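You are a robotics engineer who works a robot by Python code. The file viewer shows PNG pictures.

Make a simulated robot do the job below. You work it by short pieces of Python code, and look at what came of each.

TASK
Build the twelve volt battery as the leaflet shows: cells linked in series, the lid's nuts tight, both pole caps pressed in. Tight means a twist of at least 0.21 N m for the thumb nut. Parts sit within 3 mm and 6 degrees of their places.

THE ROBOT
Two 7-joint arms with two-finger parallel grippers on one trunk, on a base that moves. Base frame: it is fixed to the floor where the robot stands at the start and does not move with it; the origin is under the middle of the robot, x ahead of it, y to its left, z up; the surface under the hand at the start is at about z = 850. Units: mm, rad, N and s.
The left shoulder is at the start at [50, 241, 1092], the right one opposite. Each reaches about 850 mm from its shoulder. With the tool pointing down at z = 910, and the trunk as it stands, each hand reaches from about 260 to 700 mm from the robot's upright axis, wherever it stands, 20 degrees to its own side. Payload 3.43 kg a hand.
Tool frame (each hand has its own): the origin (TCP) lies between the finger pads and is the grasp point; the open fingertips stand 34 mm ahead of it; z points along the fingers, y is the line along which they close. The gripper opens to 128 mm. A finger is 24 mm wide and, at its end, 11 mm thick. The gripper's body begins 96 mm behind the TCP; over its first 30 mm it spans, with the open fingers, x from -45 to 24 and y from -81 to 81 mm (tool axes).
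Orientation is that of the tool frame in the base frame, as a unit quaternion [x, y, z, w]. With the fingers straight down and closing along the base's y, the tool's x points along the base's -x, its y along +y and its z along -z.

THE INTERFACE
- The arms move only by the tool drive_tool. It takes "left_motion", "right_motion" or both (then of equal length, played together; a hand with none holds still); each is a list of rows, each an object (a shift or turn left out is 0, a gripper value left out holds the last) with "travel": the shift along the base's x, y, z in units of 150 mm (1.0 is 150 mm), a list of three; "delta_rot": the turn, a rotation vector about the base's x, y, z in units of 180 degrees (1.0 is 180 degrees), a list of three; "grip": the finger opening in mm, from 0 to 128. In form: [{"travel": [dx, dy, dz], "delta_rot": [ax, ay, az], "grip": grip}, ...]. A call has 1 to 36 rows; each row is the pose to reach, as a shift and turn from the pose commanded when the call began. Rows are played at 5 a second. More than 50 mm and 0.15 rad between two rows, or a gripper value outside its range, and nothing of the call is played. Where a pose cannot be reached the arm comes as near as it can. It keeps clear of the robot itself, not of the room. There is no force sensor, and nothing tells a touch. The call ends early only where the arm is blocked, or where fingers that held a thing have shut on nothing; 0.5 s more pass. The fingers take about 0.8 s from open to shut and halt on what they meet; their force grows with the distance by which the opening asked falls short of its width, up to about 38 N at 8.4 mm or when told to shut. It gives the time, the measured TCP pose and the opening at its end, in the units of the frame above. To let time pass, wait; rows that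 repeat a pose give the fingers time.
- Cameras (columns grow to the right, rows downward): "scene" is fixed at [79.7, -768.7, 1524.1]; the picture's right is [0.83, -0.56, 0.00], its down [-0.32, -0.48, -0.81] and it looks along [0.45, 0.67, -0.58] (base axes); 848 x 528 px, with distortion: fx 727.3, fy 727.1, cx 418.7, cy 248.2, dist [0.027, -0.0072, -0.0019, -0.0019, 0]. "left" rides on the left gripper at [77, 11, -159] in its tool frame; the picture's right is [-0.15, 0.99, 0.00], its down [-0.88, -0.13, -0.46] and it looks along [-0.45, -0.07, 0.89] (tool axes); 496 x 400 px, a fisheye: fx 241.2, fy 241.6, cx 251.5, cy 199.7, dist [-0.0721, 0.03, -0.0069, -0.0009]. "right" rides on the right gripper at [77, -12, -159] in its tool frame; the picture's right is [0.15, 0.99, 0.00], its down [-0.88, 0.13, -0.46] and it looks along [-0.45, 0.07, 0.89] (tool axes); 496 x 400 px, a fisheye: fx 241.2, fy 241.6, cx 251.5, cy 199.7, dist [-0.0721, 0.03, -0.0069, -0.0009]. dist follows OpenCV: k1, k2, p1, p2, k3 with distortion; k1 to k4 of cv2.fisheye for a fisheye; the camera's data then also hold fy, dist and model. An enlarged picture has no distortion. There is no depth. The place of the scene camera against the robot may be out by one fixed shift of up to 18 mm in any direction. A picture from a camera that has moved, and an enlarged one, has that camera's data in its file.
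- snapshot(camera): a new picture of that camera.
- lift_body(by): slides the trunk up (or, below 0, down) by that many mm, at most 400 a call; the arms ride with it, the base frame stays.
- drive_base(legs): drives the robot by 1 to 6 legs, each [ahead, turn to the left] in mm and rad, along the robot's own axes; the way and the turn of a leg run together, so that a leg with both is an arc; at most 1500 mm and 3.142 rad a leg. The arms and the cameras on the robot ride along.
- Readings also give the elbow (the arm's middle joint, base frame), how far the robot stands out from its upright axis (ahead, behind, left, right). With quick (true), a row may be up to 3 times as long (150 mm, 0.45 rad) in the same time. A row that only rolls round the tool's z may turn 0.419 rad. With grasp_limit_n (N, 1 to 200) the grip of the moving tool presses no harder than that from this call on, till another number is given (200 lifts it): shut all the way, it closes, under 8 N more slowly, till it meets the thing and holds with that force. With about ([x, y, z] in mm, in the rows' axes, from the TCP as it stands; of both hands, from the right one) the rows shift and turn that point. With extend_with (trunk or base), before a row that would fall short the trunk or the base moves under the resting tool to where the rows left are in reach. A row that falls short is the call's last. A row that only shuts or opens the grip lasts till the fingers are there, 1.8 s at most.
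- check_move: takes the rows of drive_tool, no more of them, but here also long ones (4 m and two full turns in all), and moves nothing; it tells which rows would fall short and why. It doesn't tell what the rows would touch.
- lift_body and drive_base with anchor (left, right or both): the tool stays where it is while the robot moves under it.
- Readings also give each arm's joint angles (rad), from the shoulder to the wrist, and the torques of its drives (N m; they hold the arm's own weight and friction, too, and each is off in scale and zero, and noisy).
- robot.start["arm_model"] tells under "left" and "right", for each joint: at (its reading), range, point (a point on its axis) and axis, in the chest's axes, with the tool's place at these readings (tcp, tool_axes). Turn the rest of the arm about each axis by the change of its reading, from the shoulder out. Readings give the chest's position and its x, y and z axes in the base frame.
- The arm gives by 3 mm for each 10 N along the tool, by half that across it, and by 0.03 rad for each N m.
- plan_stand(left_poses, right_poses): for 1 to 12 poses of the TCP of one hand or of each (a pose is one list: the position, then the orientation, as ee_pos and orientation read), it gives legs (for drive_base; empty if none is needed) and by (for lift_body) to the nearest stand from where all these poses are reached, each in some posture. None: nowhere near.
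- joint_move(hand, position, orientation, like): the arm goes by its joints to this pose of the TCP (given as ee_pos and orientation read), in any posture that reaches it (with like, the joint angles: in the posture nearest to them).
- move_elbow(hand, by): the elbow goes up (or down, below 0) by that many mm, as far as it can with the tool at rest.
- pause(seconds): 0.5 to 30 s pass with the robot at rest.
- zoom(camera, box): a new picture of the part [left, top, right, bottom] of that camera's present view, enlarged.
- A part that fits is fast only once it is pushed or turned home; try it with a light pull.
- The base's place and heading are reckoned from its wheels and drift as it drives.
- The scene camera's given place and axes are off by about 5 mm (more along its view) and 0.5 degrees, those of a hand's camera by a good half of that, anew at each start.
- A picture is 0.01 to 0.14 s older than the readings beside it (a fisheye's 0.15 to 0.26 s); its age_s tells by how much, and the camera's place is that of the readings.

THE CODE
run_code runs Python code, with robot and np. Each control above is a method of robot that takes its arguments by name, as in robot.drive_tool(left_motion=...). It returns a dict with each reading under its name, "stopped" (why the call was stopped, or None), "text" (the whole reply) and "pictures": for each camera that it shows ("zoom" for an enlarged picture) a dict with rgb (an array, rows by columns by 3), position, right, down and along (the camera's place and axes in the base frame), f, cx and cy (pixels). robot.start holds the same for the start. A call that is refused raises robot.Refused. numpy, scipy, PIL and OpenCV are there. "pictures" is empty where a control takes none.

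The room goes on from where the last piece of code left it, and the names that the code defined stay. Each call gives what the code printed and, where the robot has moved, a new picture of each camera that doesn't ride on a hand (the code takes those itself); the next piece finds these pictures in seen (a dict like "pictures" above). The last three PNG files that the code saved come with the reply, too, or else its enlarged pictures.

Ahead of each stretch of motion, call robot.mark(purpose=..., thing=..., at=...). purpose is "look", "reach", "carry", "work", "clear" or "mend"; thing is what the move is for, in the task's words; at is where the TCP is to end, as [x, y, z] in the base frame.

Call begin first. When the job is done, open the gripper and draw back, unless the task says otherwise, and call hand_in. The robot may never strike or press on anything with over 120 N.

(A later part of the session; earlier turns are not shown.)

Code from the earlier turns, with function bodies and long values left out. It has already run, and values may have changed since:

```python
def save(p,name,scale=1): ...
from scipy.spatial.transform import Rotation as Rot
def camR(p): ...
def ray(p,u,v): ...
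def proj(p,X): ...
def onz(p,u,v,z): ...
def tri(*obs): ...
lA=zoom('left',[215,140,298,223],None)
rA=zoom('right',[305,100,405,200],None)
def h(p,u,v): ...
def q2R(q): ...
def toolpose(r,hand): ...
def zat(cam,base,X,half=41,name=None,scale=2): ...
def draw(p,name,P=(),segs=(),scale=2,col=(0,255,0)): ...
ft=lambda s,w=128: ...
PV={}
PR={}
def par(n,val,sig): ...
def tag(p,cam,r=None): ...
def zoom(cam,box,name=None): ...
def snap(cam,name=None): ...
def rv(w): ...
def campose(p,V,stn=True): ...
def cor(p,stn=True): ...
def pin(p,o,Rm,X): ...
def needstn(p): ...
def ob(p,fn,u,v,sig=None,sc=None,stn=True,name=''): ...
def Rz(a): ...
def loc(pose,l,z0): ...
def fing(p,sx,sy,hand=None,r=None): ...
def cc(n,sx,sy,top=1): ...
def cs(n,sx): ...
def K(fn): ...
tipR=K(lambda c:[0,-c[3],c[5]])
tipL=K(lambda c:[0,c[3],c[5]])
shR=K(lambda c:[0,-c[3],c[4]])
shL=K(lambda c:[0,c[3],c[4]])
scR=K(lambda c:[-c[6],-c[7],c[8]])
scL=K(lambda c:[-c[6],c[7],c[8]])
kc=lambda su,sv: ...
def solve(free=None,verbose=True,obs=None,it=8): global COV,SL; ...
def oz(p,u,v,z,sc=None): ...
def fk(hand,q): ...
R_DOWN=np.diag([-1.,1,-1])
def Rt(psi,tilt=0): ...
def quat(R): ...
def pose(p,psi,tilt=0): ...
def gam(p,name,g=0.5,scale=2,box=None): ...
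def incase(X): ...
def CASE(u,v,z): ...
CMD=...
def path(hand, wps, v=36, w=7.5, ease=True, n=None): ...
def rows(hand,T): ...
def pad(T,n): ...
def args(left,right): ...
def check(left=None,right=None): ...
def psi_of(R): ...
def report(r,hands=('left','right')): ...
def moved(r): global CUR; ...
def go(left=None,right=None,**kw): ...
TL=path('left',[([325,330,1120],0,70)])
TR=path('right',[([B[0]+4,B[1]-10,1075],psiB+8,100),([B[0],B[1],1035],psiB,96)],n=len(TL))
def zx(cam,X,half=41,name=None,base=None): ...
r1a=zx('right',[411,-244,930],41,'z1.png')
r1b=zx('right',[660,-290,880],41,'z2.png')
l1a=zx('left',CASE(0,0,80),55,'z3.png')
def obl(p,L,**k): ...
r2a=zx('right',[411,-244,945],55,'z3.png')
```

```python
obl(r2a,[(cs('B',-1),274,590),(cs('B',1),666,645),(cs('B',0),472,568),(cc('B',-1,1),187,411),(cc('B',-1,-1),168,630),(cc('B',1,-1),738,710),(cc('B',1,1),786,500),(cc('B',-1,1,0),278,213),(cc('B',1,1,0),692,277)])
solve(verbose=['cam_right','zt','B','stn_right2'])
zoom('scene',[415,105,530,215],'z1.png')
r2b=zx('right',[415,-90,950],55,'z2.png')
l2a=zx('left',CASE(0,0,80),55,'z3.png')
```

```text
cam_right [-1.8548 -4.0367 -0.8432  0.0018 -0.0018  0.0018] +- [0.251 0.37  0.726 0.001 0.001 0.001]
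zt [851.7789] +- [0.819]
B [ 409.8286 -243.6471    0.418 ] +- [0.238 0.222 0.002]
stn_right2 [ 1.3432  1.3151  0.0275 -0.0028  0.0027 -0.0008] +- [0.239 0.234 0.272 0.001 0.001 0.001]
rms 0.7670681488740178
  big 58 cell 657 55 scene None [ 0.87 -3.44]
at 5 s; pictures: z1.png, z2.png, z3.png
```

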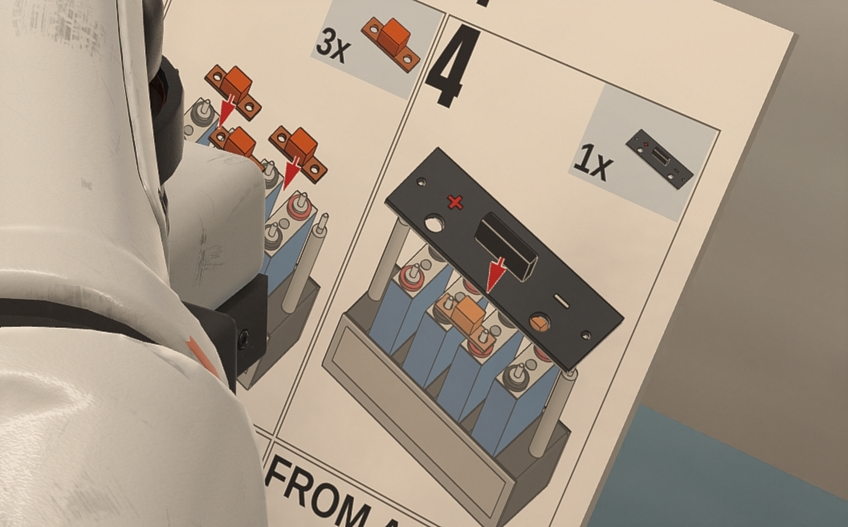

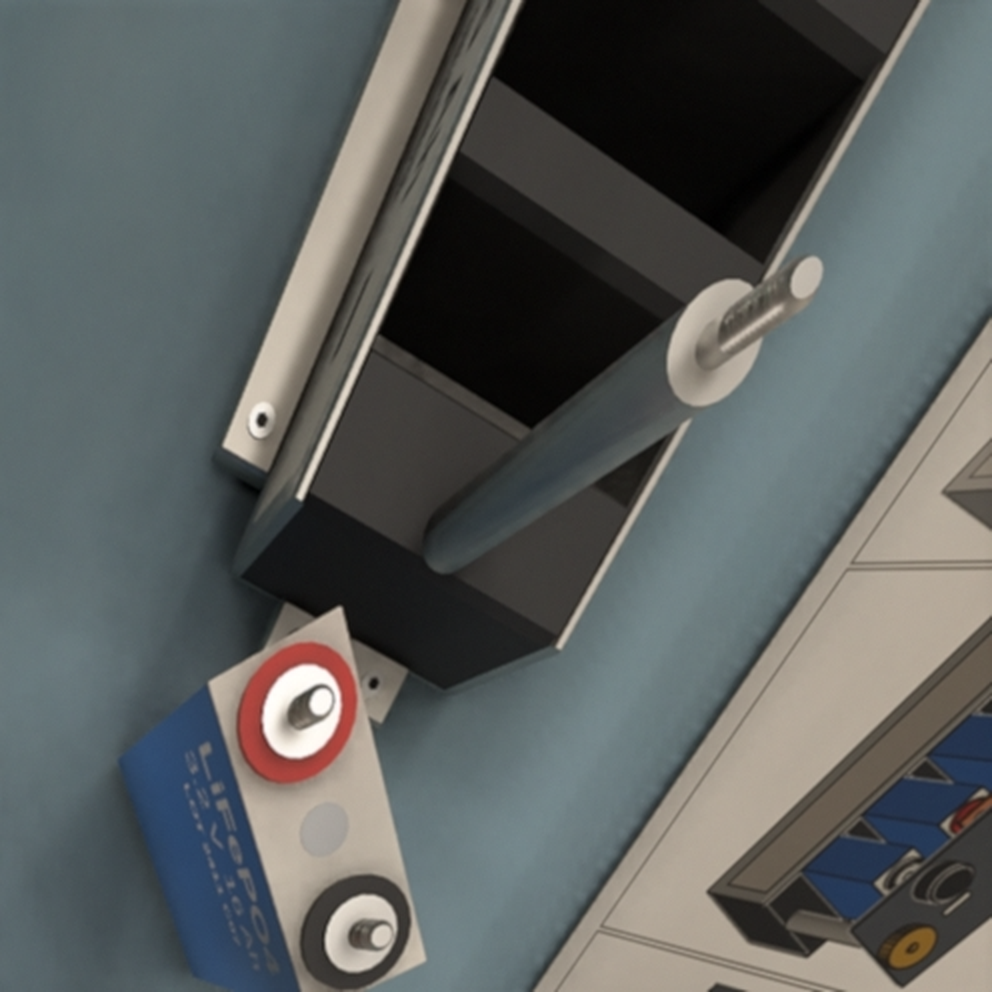

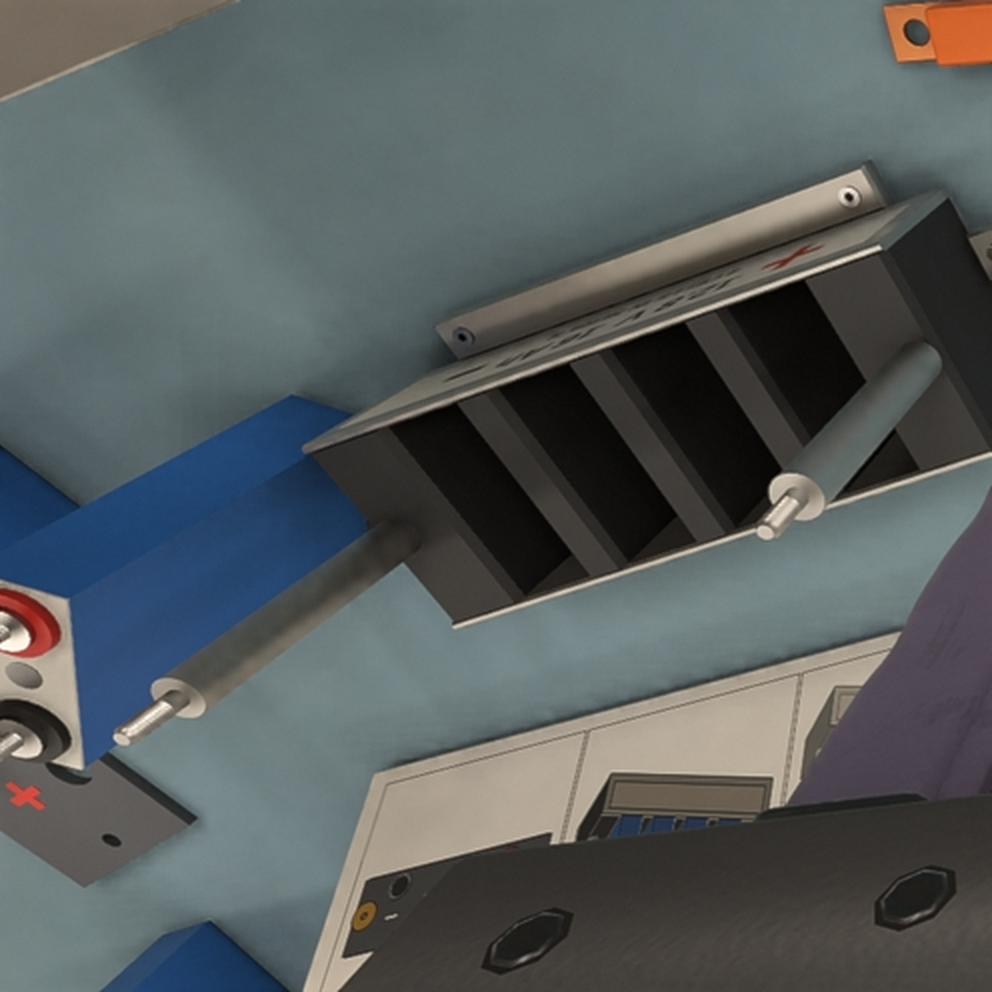

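```python
obl(r2b,[(tipR,806.5,278),(shR,713,342),(scR,261,420),(kc(-1,-1),296,497),(kc(1,-1),563,650),(cs('A',-1),320.5,701),(cs('A',1),378,936),(cs('A',0),324,829),(cc('A',-1,1),342,605),(cc('A',-1,-1),206,685),(cc('A',1,1),427,961),(cc('A',-1,-1,0),120,763)])
obl(l2a,[(tipR,121.5,738),(tipL,766,532),(shR,178,697),(shL,797,497),(scR,463,337),(scL,849,196),(kc(-1,-1),303,448),(kc(1,-1),454,629),(kc(-1,1),880,245),(cc('A',-1,1),70,599),(cc('A',1,1),83,769),(cs('A',0),25,675)])
def needstn(p):
    if 'stn' in p and p['stn'] not in PV: par(p['stn'],np.zeros(6),[1.,1.,1.,.003,.003,.003])
for n in PV:
    if n.startswith('stn_'): PR[n]=(np.zeros(6),np.array([1.,1.,1.,.003,.003,.003]))
solve()
def truetool(p):
    # tool pose in the fitted world frame
    o0,R0_=campose(p,PV,False);o1,R1_=campose(p,PV,True);t,R=p['tool']
    D=R1_.T@R0_
    return o1+D@(t-o0),D@R
def stnerr(p):
    t,R=truetool(p); return t-p['tool'][0],np.degrees(Rot.from_matrix(R@p['tool'][1].T).as_rotvec())
for p in (rA,r1a,r2a,lA,l1a,l2a): print(p['stn'],*stnerr(p))
```

```text
cam_scene [10.8768  9.4209 21.0096  0.0061  0.0036  0.0004] +- [1.054 1.043 1.182 0.001 0.001 0.001]
cam_left [-2.8347  1.7948 -0.0298  0.0027 -0.003   0.0008] +- [0.437 0.517 0.892 0.002 0.002 0.001]
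cam_right [-2.0125 -3.8855 -0.5941  0.0027 -0.0017  0.0014] +- [0.384 0.45  0.858 0.002 0.002 0.001]
zt [851.7957] +- [0.878]
fing [11.8067  1.0691 33.9971] +- [0.084 0.226 0.65 ]
cell [ 69.7874  26.877  118.3906  43.9857 134.4097] +- [0.127 0.086 0.269 0.14  0.297]
A [ 423.9229 -122.4938   -0.5412] +- [0.377 0.477 0.003]
B [ 410.5076 -244.1064    0.4194] +- [0.395 0.467 0.002]
C [ 671.4246 -313.6041    0.1993] +- [0.675 0.592 0.004]
D [ 800.0338 -228.0133    0.8846] +- [0.892 0.711 0.004]
stn_left0 [-0.1766 -0.1422  0.3129  0.0007  0.0017  0.0002] +- [0.695 0.64  0.586 0.002 0.002 0.001]
stn_right0 [-0.9965 -0.447  -0.1633 -0.0005  0.0008  0.0027] +- [0.521 0.483 0.569 0.002 0.002 0.002]
case [405.1856  50.9701   0.182 ] +- [0.4   0.544 0.001]
cs [ 38.1344 107.82    58.9631  99.9178 143.8777 161.0433  47.4685  78.9372   8.3089] +- [0.117 0.177 0.321 0.165 0.355 0.35  0.175 0.172 0.34 ]
stn_right1 [ 0.0863 -0.6467 -0.3093 -0.0012 -0.0002  0.0006] +- [0.556 0.526 0.564 0.002 0.002 0.002]
stn_left1 [ 0.4387 -0.4261  0.7638 -0.0002  0.0005  0.0013] +- [0.813 0.77  0.757 0.002 0.002 0.002]
stn_right2 [ 2.1573  2.5831 -0.5679 -0.0011  0.0023 -0.0056] +- [0.54  0.528 0.552 0.002 0.002 0.001]
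stn_left2 [ 0.6379 -0.0563 -0.4554  0.0022 -0.0007 -0.0005] +- [0.8   0.703 0.785 0.002 0.002 0.002]
rms 0.6658071632539486
  big 58 cell 657 55 scene None [ 0.87 -3.41]
stn_right0 [-0.27 -0.91 -0.02] [ 0.11 -0.01 -0.12]
stn_right1 [-0.52 -0.03  0.08] [ 0.02 -0.07 -0.04]
stn_right2 [ 3.37 -0.46  1.78] [-0.07 -0.01  0.35]
stn_left0 [-0.08  0.14 -0.4 ] [0.1  0.03 0.03]
stn_left1 [ 0.08  0.53 -0.86] [ 0.06 -0.02 -0.06]
stn_left2 [-0.53  0.6   0.21] [-0.03  0.13  0.01]
at 5 s; pictures: none, as the robot has not moved
```

```python
def offs(p):
    # true minus commanded (position, yaw)
    t,R=truetool(p); c=CMD[p['cam']]
    return t-c['p'], np.degrees(Rot.from_matrix(R@Rt(c['psi'],c['tilt']).T).as_rotvec())
e,er=offs(r2a);B=PV['B']
tg=np.array([B[0],B[1],965])-e; ps=np.degrees(B[2])-90-er[2]
print(tg,ps)
T=path('right',[([tg[0],tg[1],1010],ps,94),(tg,ps,88)],v=25)
T=np.vstack([T,np.r_[tg,ps,0,0]])
go(right=T,grasp_limit_n=35)
r3a=zx('right',[411,-244,945],70,'z1.png')
r3b=zx('right',[500,-330,855],70,'z2.png')
R3=snap('right','z3.png')
```

```text
[ 407.05 -243.45  964.12] -66.17042180394358
right pos [ 405.7 -244.7  963.7] err [-1.35 -1.25 -0.42] roterr(deg) [-0.22 -0.13  0.25] w 69.6 
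   q [1.562, 0.995, -1.62, 2.028, -1.602, 1.524, -0.955] tau [9.85, 0.03, 5.53, 0.29, -0.05, 0.0, 0.05] elbow [238.0, -490.2, 1215.4]
clock 7.3 stopped None chest [-0.1, 1.0, 1218.0] base [2.4, -0.4, 0.004]
at 7 s; pictures: scene, z1.png, z2.png, z3.png
```

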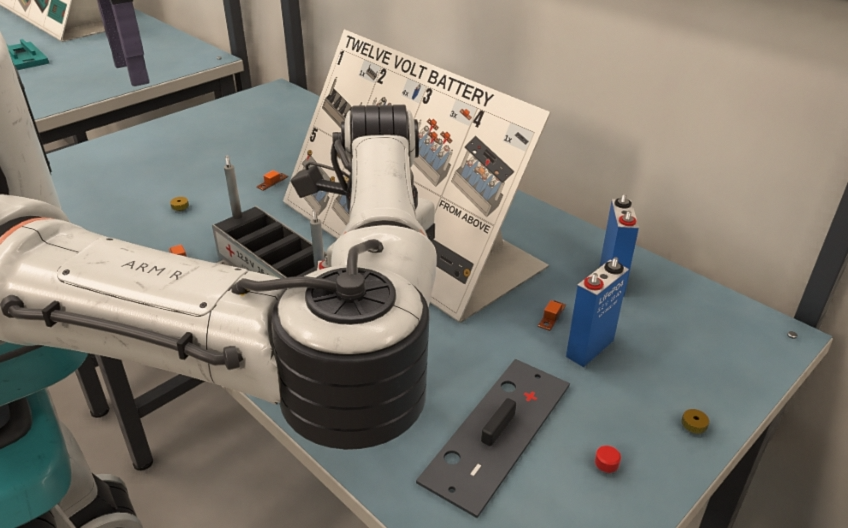

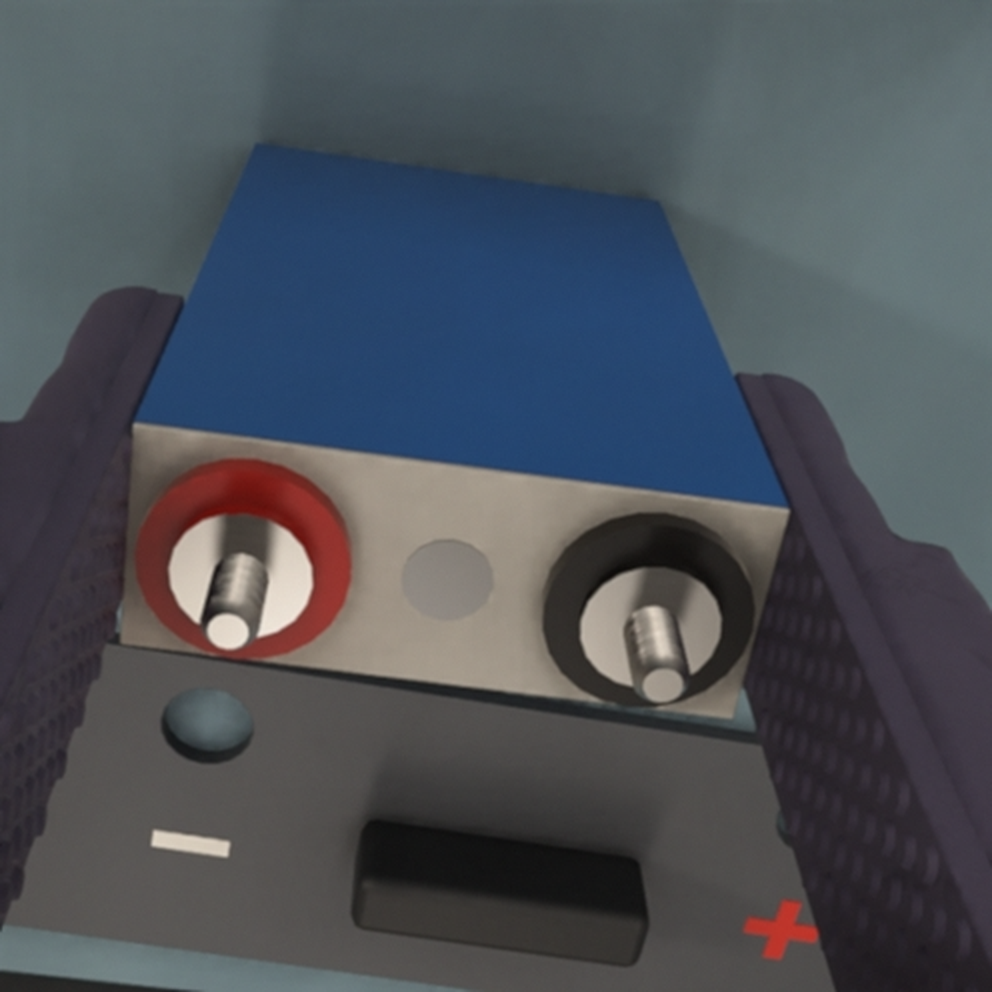

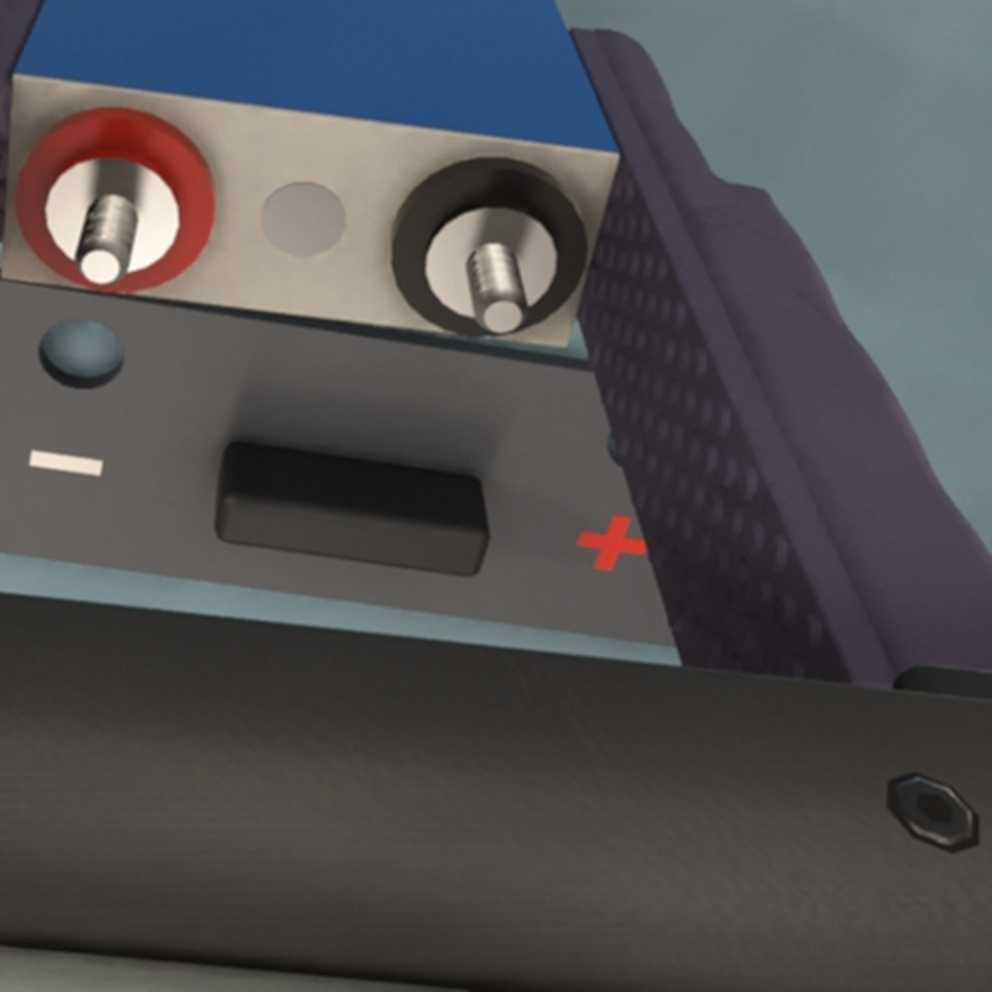

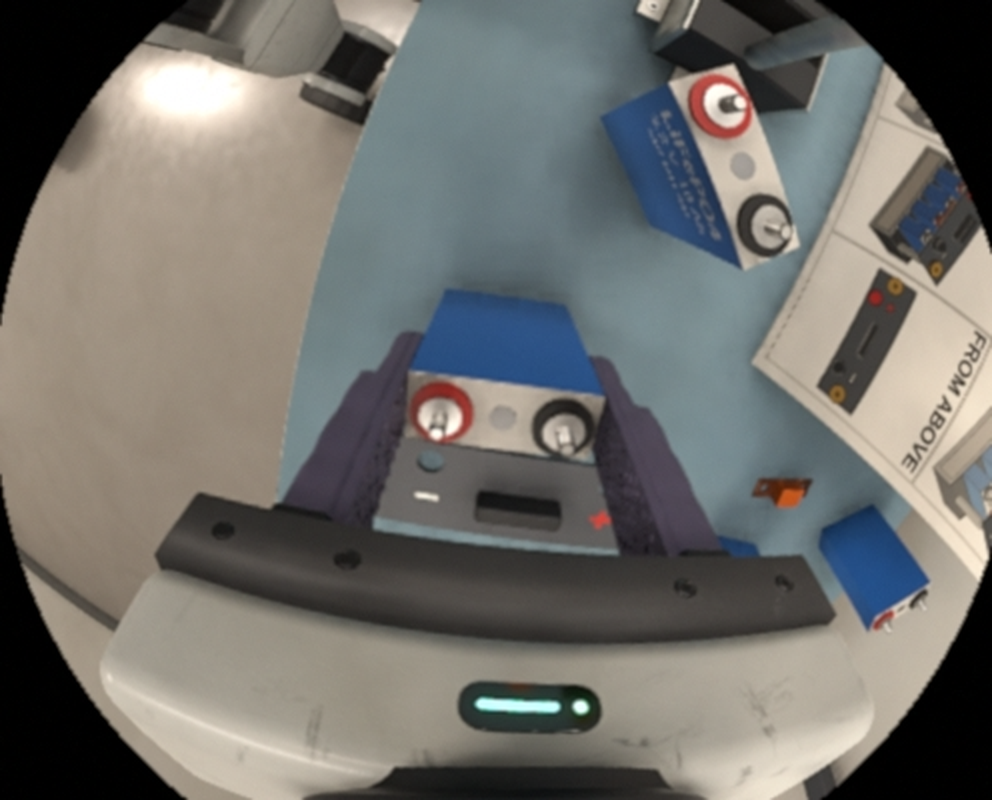

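```python
def truetool(p,V=None):
    V=PV if V is None else V
    o0,R0_=campose(p,V,False);o1,R1_=campose(p,V,True);t,R=p['tool']
    D=R1_.T@R0_
    return o1+D@(t-o0),D@R
HF=R_DOWN@Rz(np.pi/2)   # x along closing axis, y toward camera, z up
def held(p,n,lf,yaw=0,tilt=0):
    needstn(p); M=rv([0,-np.radians(tilt),0])@HF
    def f(V):
        t,R=truetool(p,V); x=V[n]
        return t+R@M@(x[:3]+rv(x[3:])@Rz(np.radians(yaw))@np.array(lf(V),float))
    return f
lcc=lambda sx,sy,top=1:(lambda V:[sx*V['cell'][0]/2,sy*V['cell'][1]/2,0 if top else 1.0-V['cell'][2]])
lcs=lambda sx:(lambda V:[sx*V['cell'][3]/2,0,V['cell'][4]-V['cell'][2] if sx else .2])
par('hB',[0,0,5,0,0,0],[.3,3,3,.005,.003,.005])
obl(r3a,[(held(r3a,'hB',l),u,v) for l,u,v in [(lcs(-1),228.5,631),(lcs(1),662.5,684),(lcs(0),447.5,579.5),(lcc(-1,1),134,422),(lcc(1,1),789,510),(lcc(-1,-1),120,644),(lcc(1,-1),733,718),(lcc(-1,1,0),257,143),(lcc(1,1,0),658,201)]])
solve(verbose=['cam_right','hB','cell','fing'])
PSI=np.degrees(PV['case'][2])-90
SLOT={1:64.5,2:21.5,3:-21.5,4:-64.5}
c=CMD['right']['p'];s=CASE(0,SLOT[3],0)-[3,0,0]
T=path('right',[([c[0],c[1],1040],None,None),([c[0],c[1]+40,1135],-68,None),([s[0],-70,1160],-76,None),([s[0],s[1]-6,1150],PSI,None),([s[0],s[1],1110],PSI,None),([s[0],s[1],1042],PSI,None)])
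print(T);check(right=T);
```

```text
cam_right [-1.7741 -3.9628 -0.3902  0.0023 -0.0025  0.0011] +- [0.337 0.436 0.823 0.002 0.001 0.001]
fing [11.7957  0.9995 33.9889] +- [0.084 0.221 0.638]
cell [ 69.7644  26.9131 118.4411  43.9515 134.4911] +- [0.125 0.082 0.266 0.129 0.293]
hB [-0.5295 -0.0556  5.3819  0.0053  0.0008 -0.0014] +- [0.136 0.33  0.863 0.002 0.002 0.002]
rms 0.661973946978503
  big 58 cell 657 55 scene None [ 0.89 -3.46]
[[ 407.05 -243.45  980.97  -66.17    0.      0.  ]
 [ 407.05 -243.45 1009.62  -66.17    0.      0.  ]
 [ 407.05 -243.38 1043.32  -66.17    0.      0.  ]
 [ 407.05 -237.39 1076.4   -66.43    0.      0.  ]
 [ 407.05 -224.97 1107.67  -66.99    0.      0.  ]
 [ 407.05 -204.71 1134.21  -67.94    0.      0.  ]
 [ 406.87 -173.4  1146.39  -69.79    0.      0.  ]
 [ 406.56 -140.48 1153.54  -71.92    0.      0.  ]
 [ 406.29 -107.09 1158.03  -74.      0.      0.  ]
 [ 406.14  -73.46 1159.98  -75.84    0.      0.  ]
 [ 406.14  -39.77 1159.23  -77.3     0.      0.  ]
 [ 406.14   -6.17 1156.75  -78.62    0.      0.  ]
 [ 406.14   25.2  1147.74  -79.57    0.      0.  ]
 [ 406.14   29.84 1114.45  -79.57    0.      0.  ]
 [ 406.14   29.93 1080.75  -79.57    0.      0.  ]
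 [ 406.14   29.93 1055.48  -79.57    0.      0.  ]
 [ 406.14   29.93 1042.    -79.57    0.      0.  ]]
every row is in reach
at 7 s; pictures: scene
```

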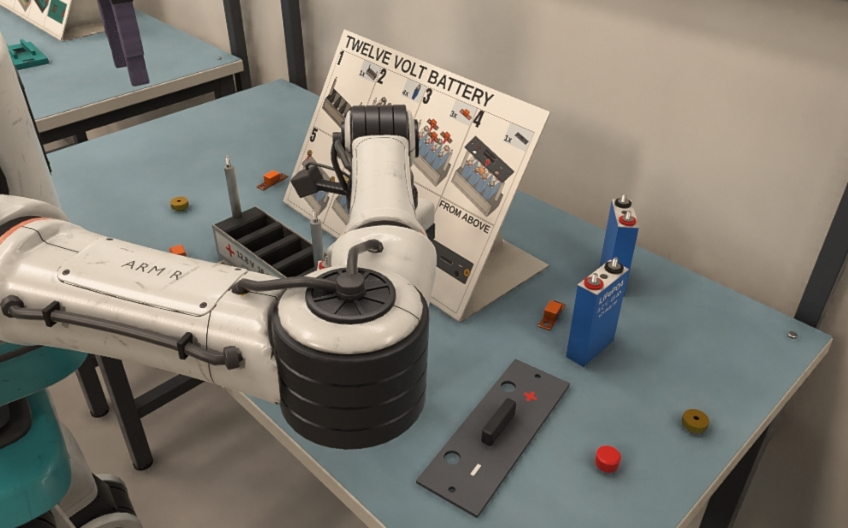

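```python
robot.mark(purpose='carry',thing='cell',at=[float(s[0]),float(s[1]),967.])
go(right=T)
r4a=zx('right',CASE(0,SLOT[3]+15,70),70,'z1.png')
r4b=zx('right',CASE(0,85,90),70,'z2.png')
l4a=zx('left',CASE(0,SLOT[3],120),50,'z3.png')
```

```text
right pos [ 406.7   29.9 1039.7] err [ 0.56 -0.03 -2.3 ] roterr(deg) [0.07 0.09 0.28] w 70.1 
   q [1.815, 0.138, -1.66, 1.604, -1.328, 1.511, -0.309] tau [14.17, 1.31, 7.09, -2.02, -0.01, 0.11, -0.04] elbow [352.2, -262.8, 1287.6]
clock 11.2 stopped None chest [0.1, 0.9, 1216.3] base [2.4, -0.4, 0.004]
at 11 s; pictures: scene, z1.png, z2.png, z3.png
```

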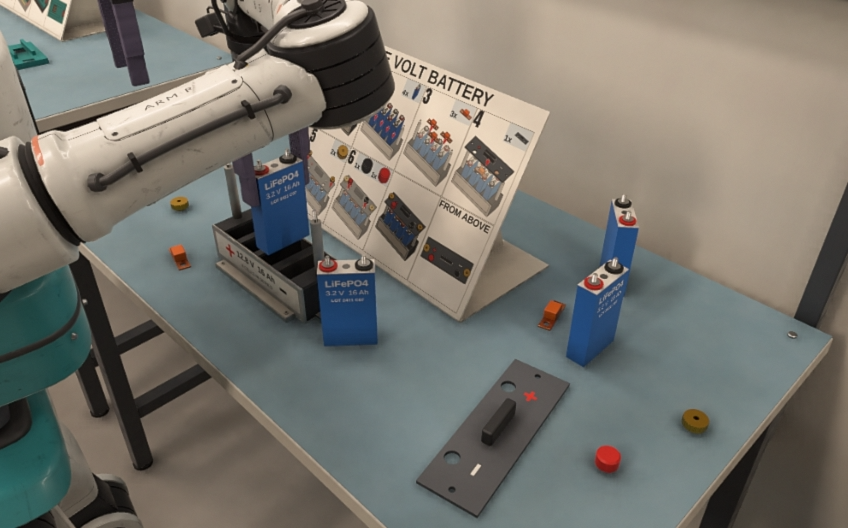

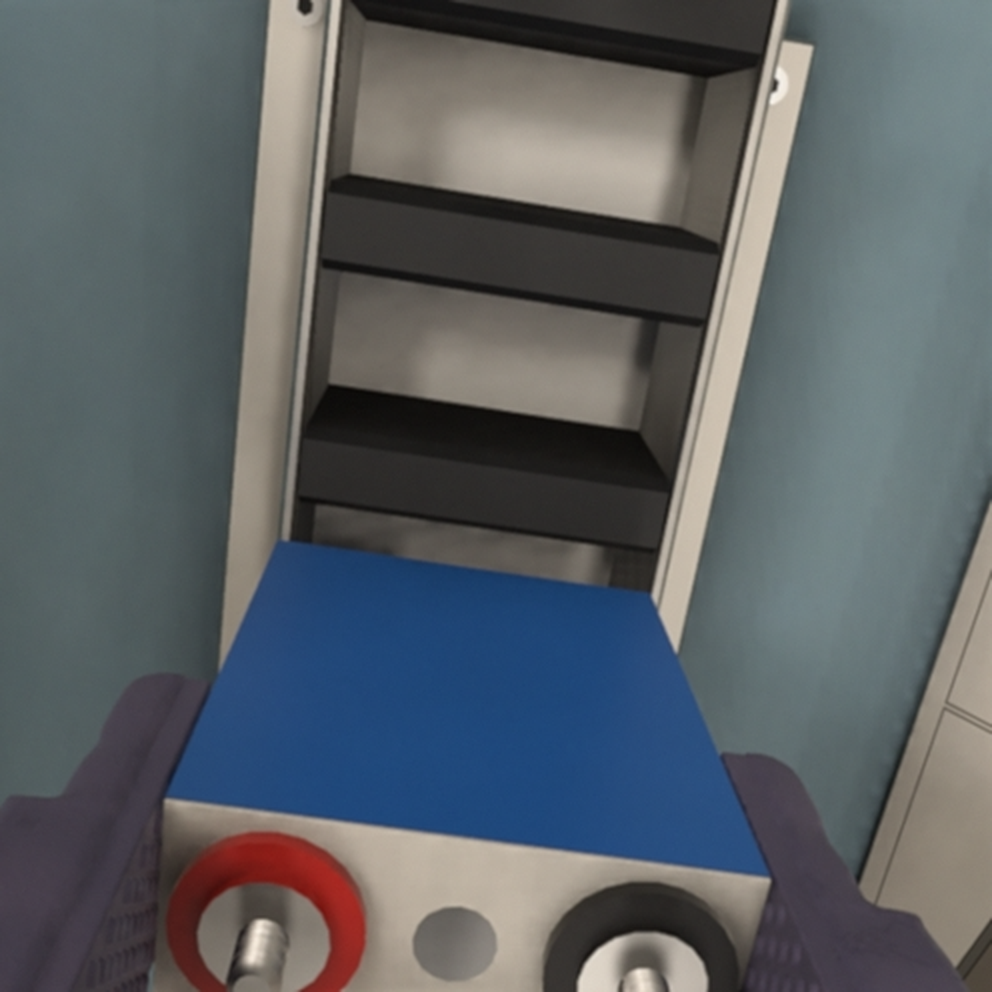

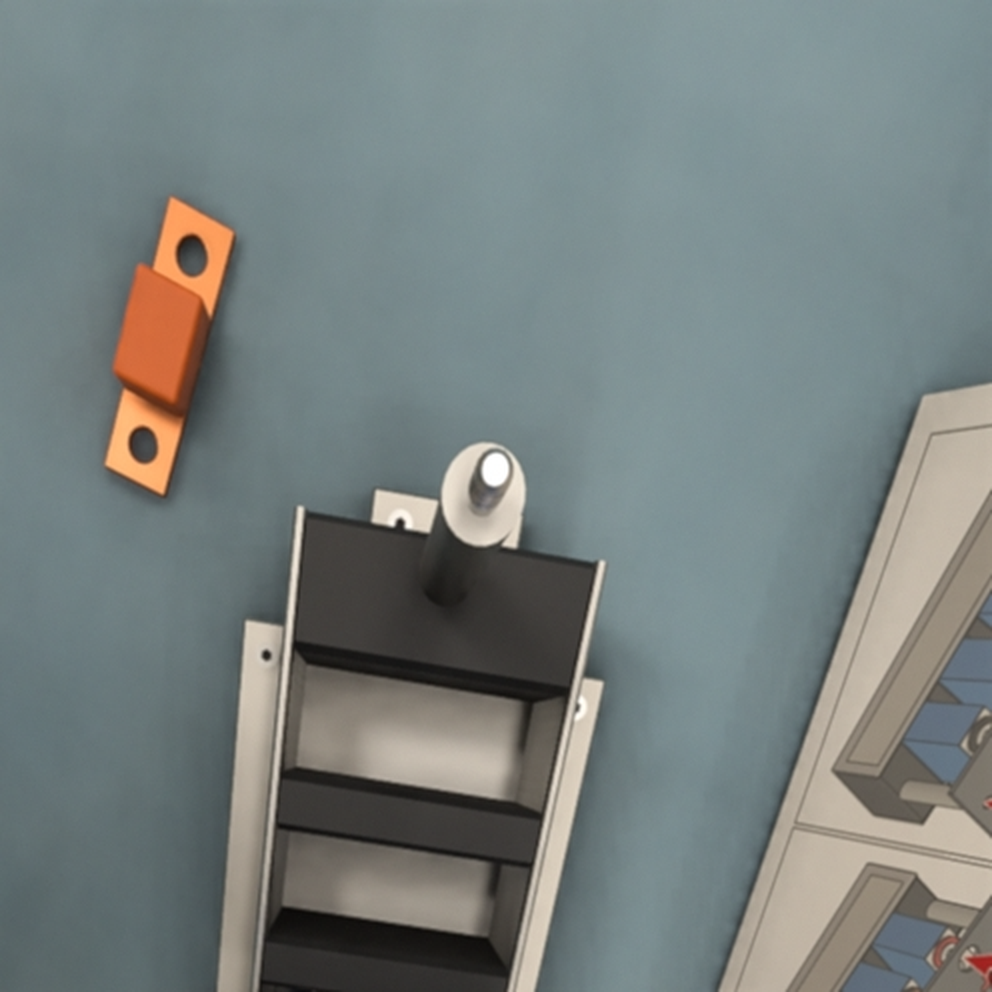

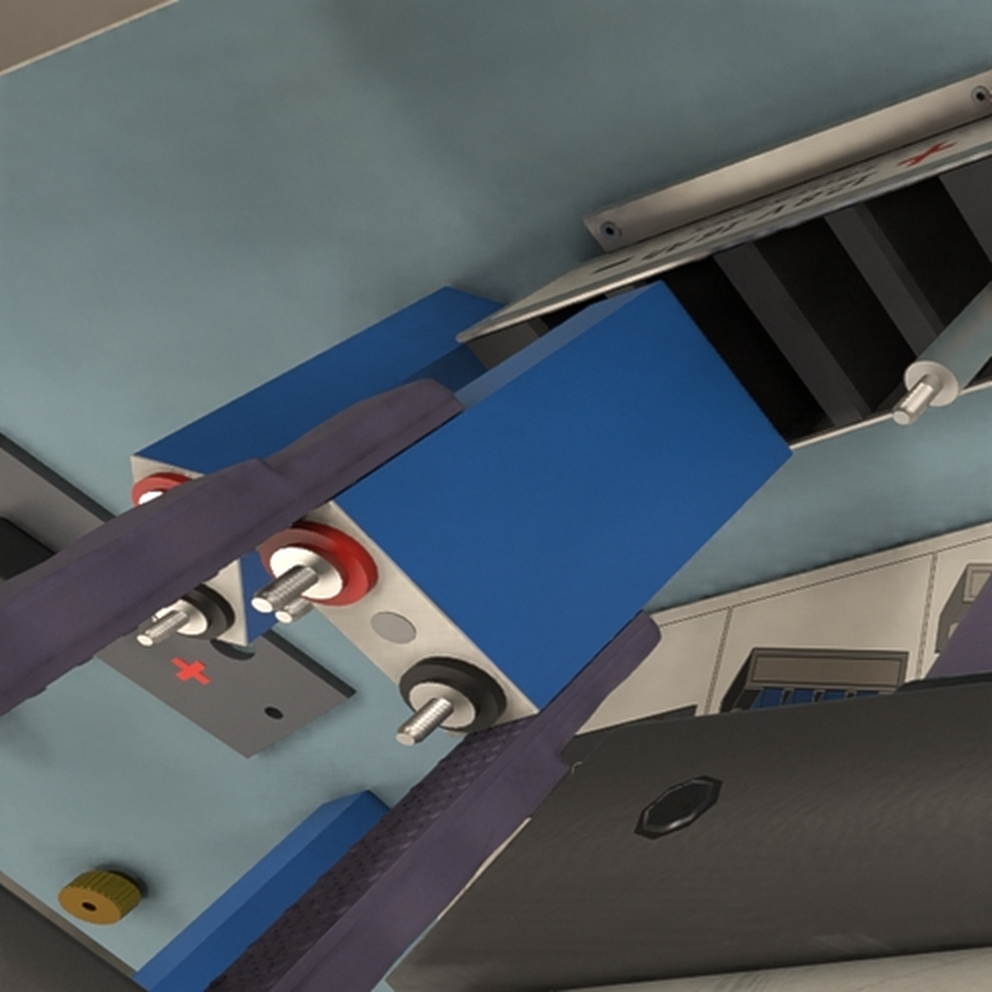

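```python
s4a=zx('scene',CASE(0,SLOT[3],125),55,'z1.png')
zoom('scene',[370,105,511,193],'z2.png');zoom('scene',[360,185,510,290],'z3.png');
```

```text
at 11 s; pictures: z1.png, z2.png, z3.png
```

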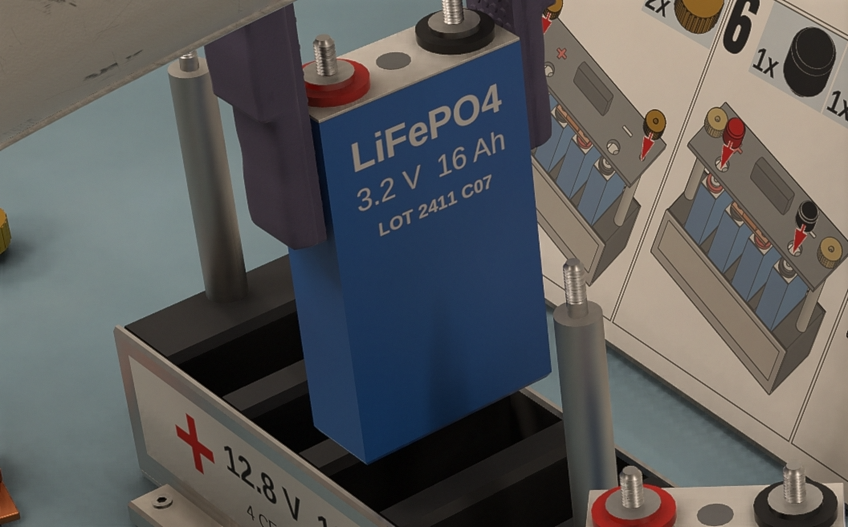

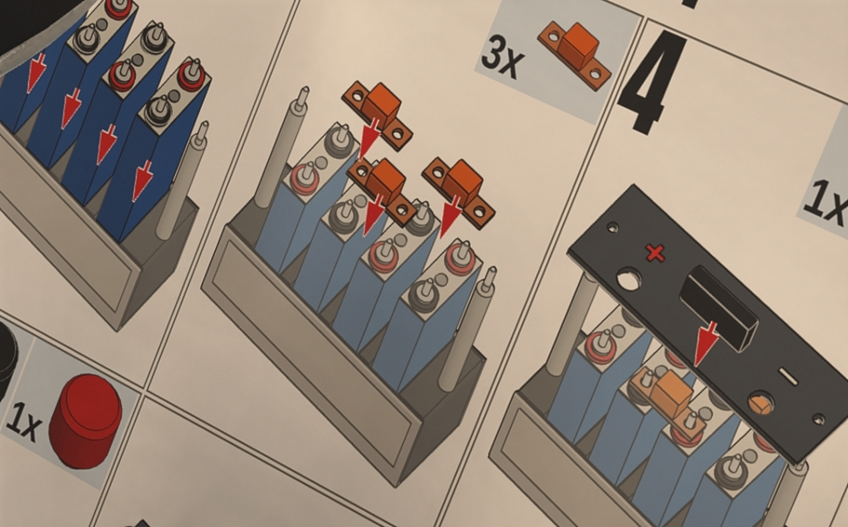

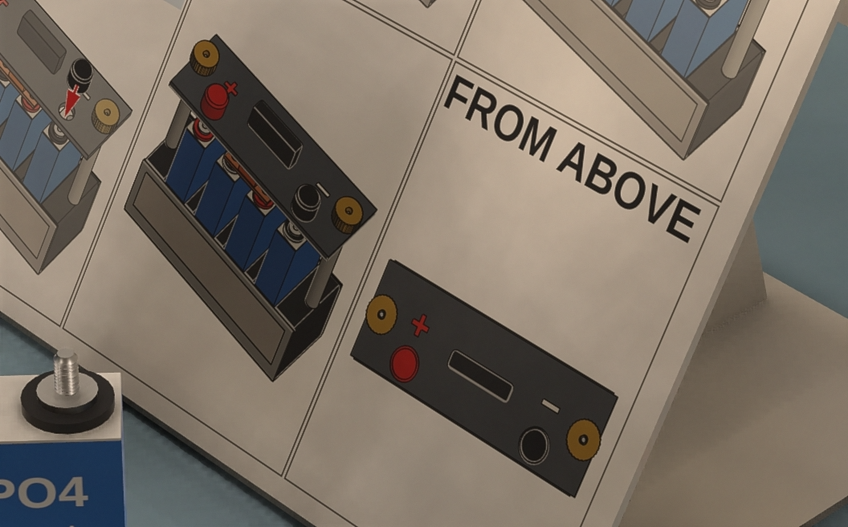

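```python
par('hB2',PV['hB'],[.5,1,1,.01,.005,.01])
H=lambda l:held(r4a,'hB2',l)
obl(r4a,[(H(lcs(0)),455,943.5),(H(lcc(-1,1)),165,797),(H(lcc(1,1)),772,878),(H(lcc(-1,1,0)),280,540),(H(lcc(1,1,0)),651,593)])
par('dv',[35.6,7.25,56,3],[1,1,1,2])
dv=lambda su,v0,sv,fl=0:(lambda V: loc(V['case'],[su*V['dv'][0],v0+sv*V['dv'][1],V['dv'][3 if fl else 2]],V['zt'][0]))
obl(r4a,[(dv(-1,0,-1),299,499),(dv(1,0,-1),655,551),(dv(-1,43,-1),323,266),(dv(1,43,-1),701,327),(dv(-1,0,1,1),328,385),(dv(1,0,1,1),640,431),(dv(-1,43,1,1),349,174),(dv(1,43,1,1),680,228),(dv(-1,86,-1,1),364,19),(dv(1,86,-1,1),708,77),(scL,305,6)])
obl(r4b,[(tipL,495,468),(shL,483.5,494.5),(scL,266,655),(kc(-1,1),297,506),(kc(1,1),605,562)])
obl(l4a,[(H(lcs(-1)),261,604),(H(lcs(1)),405,737),(H(lcs(0)),393,627),(H(lcc(-1,1)),332,501),(H(lcc(1,1)),540,712),(H(lcc(-1,1,0)),663,280),(H(lcc(1,1,0)),791,452),(tipL,900,416),(shL,931,383),(scR,609,230),(scL,981,95),(kc(-1,-1),457,338),(cc('A',-1,-1),133,455),(cs('A',1),145,639)])
obl(s4a,[(H(lcs(-1)),323,38),(H(lcs(0)),393.5,61),(H(lcc(-1,-1)),321,122),(H(lcc(1,-1)),520,39),(H(lcc(-1,-1,0)),366,464),(H(lcc(-1,1,0)),314,426),(H(lcc(1,-1,0)),551,372)])
solve(verbose=['cam_right','cam_left','cam_scene','hB2','cell','case','dv','zt'])
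print(*stnerr(r4a));print(*offs(r4a))
def cellrep(H):
    b=incase(H(lambda V:[0,0,-V['cell'][2]])(PV)); t=incase(H(lambda V:[0,0,0])(PV)); a=incase(H(lambda V:[35,0,0])(PV))-t
    print('bottom',b,'top',t,'yaw',np.degrees(np.arctan2(a[1],a[0]))); return b,t,(np.degrees(np.arctan2(a[1],a[0]))+90)%180-90
b,t,yw=cellrep(H)
```

```text
cam_scene [10.735   8.9825 21.0572  0.0054  0.0036  0.0001] +- [0.974 0.961 1.065 0.001 0.001 0.001]
cam_left [-2.8623  1.7395  0.5821  0.003  -0.0028  0.0007] +- [0.383 0.452 0.724 0.002 0.002 0.001]
cam_right [-1.4656 -3.9525 -0.0246  0.0026 -0.0037  0.0012] +- [0.295 0.379 0.652 0.001 0.001 0.001]
zt [851.0143] +- [0.717]
cell [ 69.7822  26.9453 118.611   43.9546 134.7309] +- [0.109 0.077 0.213 0.121 0.237]
case [405.0798  51.225    0.183 ] +- [0.347 0.419 0.001]
hB2 [-1.5484 -0.5539  5.8669  0.0043  0.0032 -0.0019] +- [0.148 0.254 0.63  0.002 0.002 0.003]
dv [35.6834  7.1715 55.1852  2.3364] +- [0.133 0.117 0.743 1.192]
rms 0.6590842606245547
  big 58 cell 657 55 scene None [ 0.93 -3.63]
[ 2.33 -1.31  0.84] [-0.1  -0.1  -0.15]
[ 2.89 -1.35 -1.46] [-0.03 -0.01  0.13]
bottom [ -2.15 -23.08  76.79] top [ -1.79 -23.53 195.4 ] yaw -0.03785962777248086
at 11 s; pictures: none, as the robot has not moved
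```

```python
def dcase(du,dv_,dz): return Rz(PV['case'][2])@np.array([du,dv_,dz],float)
c=CMD['right']['p'];p1=c+dcase(-b[0],SLOT[3]-b[1],-8)
T=np.array([np.r_[p1+[0,0,dz],PSI,0,0] for dz in (0,-5,-10,-15,-19)])
go(right=T)
r5a=zx('right',CASE(0,SLOT[3]+15,70),70,'z1.png')
s5a=zx('scene',CASE(0,SLOT[3],110),55,'z2.png')
```

```text
right pos [ 408.5   31.8 1012.6] err [ 0.53 -0.07 -2.4 ] roterr(deg) [ 0.09 -0.07  0.28] w 70.1 
   q [1.775, 0.134, -1.693, 1.613, -1.374, 1.468, -0.3] tau [13.36, 0.54, 6.7, -1.73, 0.13, 0.15, -0.05] elbow [352.2, -263.0, 1275.4]
clock 12.7 stopped None chest [0.3, 0.9, 1216.3] base [2.4, -0.4, 0.004]
at 13 s; pictures: scene, z1.png, z2.png
```

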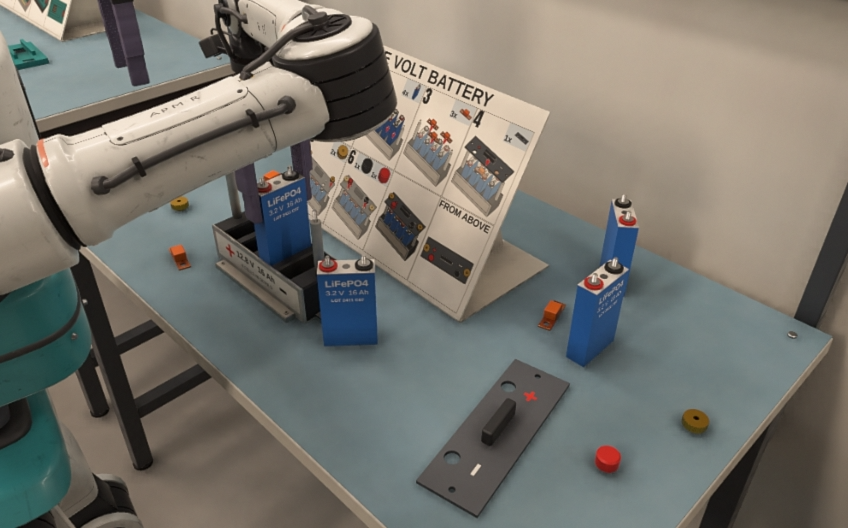

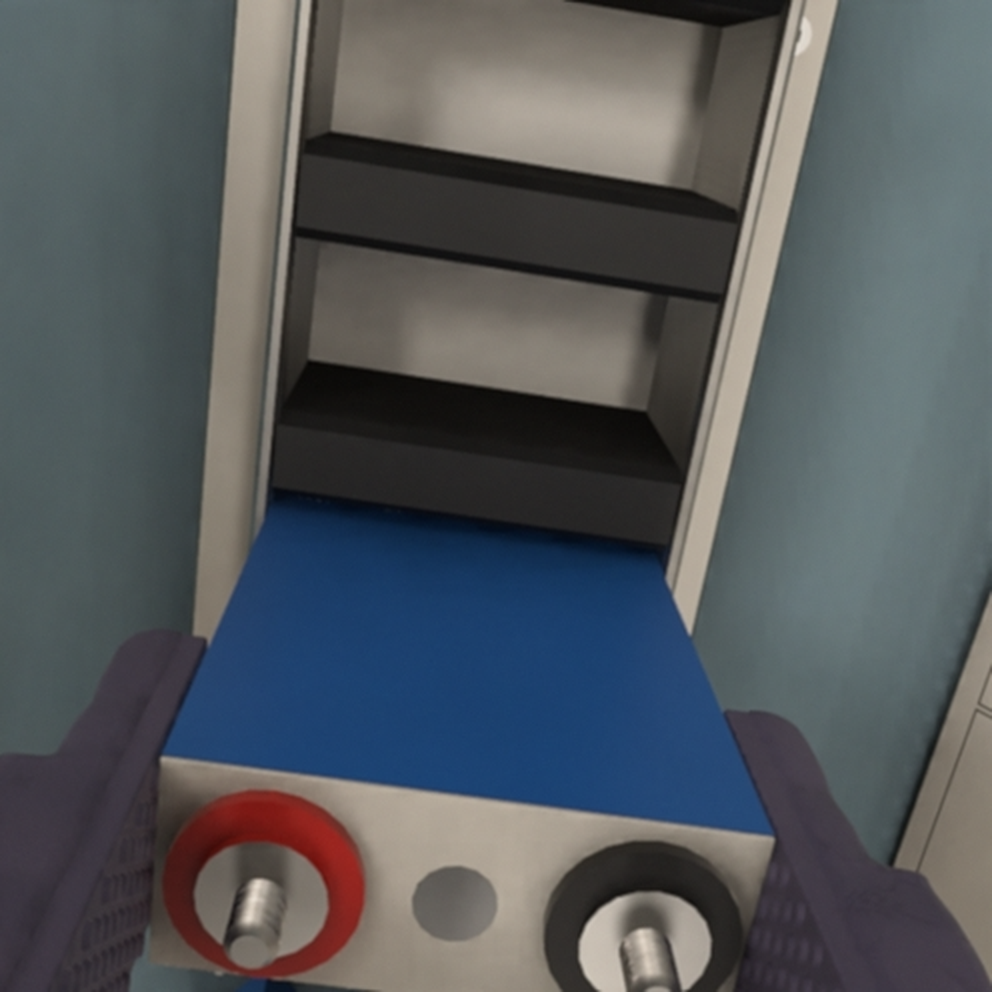

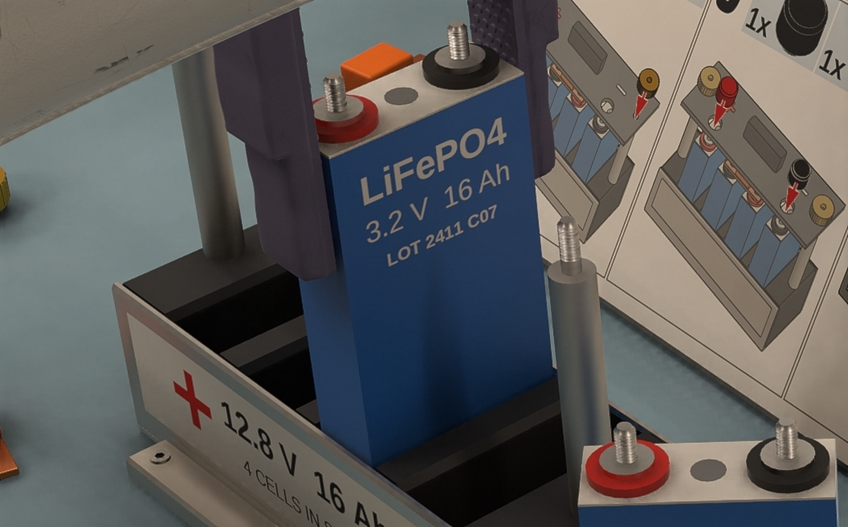

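```python
c=CMD['right']['p']
T=np.array([np.r_[c+[0,0,dz],PSI,0,0] for dz in (-10,-24,-37,-45,-49.5)])
r=go(right=T)
c=CMD['right']['p']
if abs(r['right_ee_pos'][2]-c[2])<3:
    A=PV['A'];psiA=np.degrees(A[2])-90
    robot.mark(purpose='clear',thing='cell',at=(c+[0,0,85]).tolist())
    go(right=np.array([np.r_[c,PSI,94,0]]))
    s6=zx('scene',CASE(0,SLOT[3],100),55,'z3.png')
    robot.mark(purpose='reach',thing='cell',at=[float(A[0]),float(A[1]),965.])
    T=path('right',[([c[0],c[1],1030],None,None),([c[0]+2,c[1]-25,1068],-86,None),([A[0]-6,A[1]+45,1072],-110,None),([A[0]-3,A[1]+1,1035],psiA,None)])
    go(right=T)
    r6a=zx('right',[A[0],A[1],945],55,'z1.png')
    r6b=zx('right',CASE(0,-60,110),70,'z2.png')
```

```text
right pos [408.3  32.8 965.8] err [0.33 0.93 0.3 ] roterr(deg) [-0.06 -0.25  0.12] w 70.1 
   q [1.698, 0.122, -1.756, 1.614, -1.452, 1.398, -0.284] tau [13.55, -0.18, 6.34, -0.58, 0.25, -0.01, -0.03] elbow [357.5, -261.3, 1251.6]
clock 14.0 stopped None chest [0.1, 0.8, 1216.4] base [2.4, -0.4, 0.004]
right pos [407.6  33.2 964.2] err [-0.37  1.33 -1.3 ] roterr(deg) [-0.07 -0.09  0.12] w 94.0 
   q [1.696, 0.12, -1.758, 1.613, -1.452, 1.398, -0.286] tau [12.23, 0.94, 5.74, -0.39, -0.01, -0.01, 0.01] elbow [360.0, -259.4, 1252.1]
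clock 14.8 stopped None chest [-0.1, 0.8, 1216.3] base [2.4, -0.4, 0.004]
right pos [ 418.6 -120.5 1036.7] err [-2.36  0.62  1.7 ] roterr(deg) [-0.06  0.1  -0.04] w 94.0 
   q [1.861, 0.599, -1.74, 1.88, -1.342, 1.497, 0.222] tau [11.75, -0.67, 5.25, -1.5, 0.09, 0.16, 0.02] elbow [306.8, -399.7, 1291.3]
clock 17.4 stopped None chest [0.0, -0.4, 1216.3] base [2.4, -0.4, 0.004]
at 17 s; pictures: scene, z3.png, z1.png, z2.png
```

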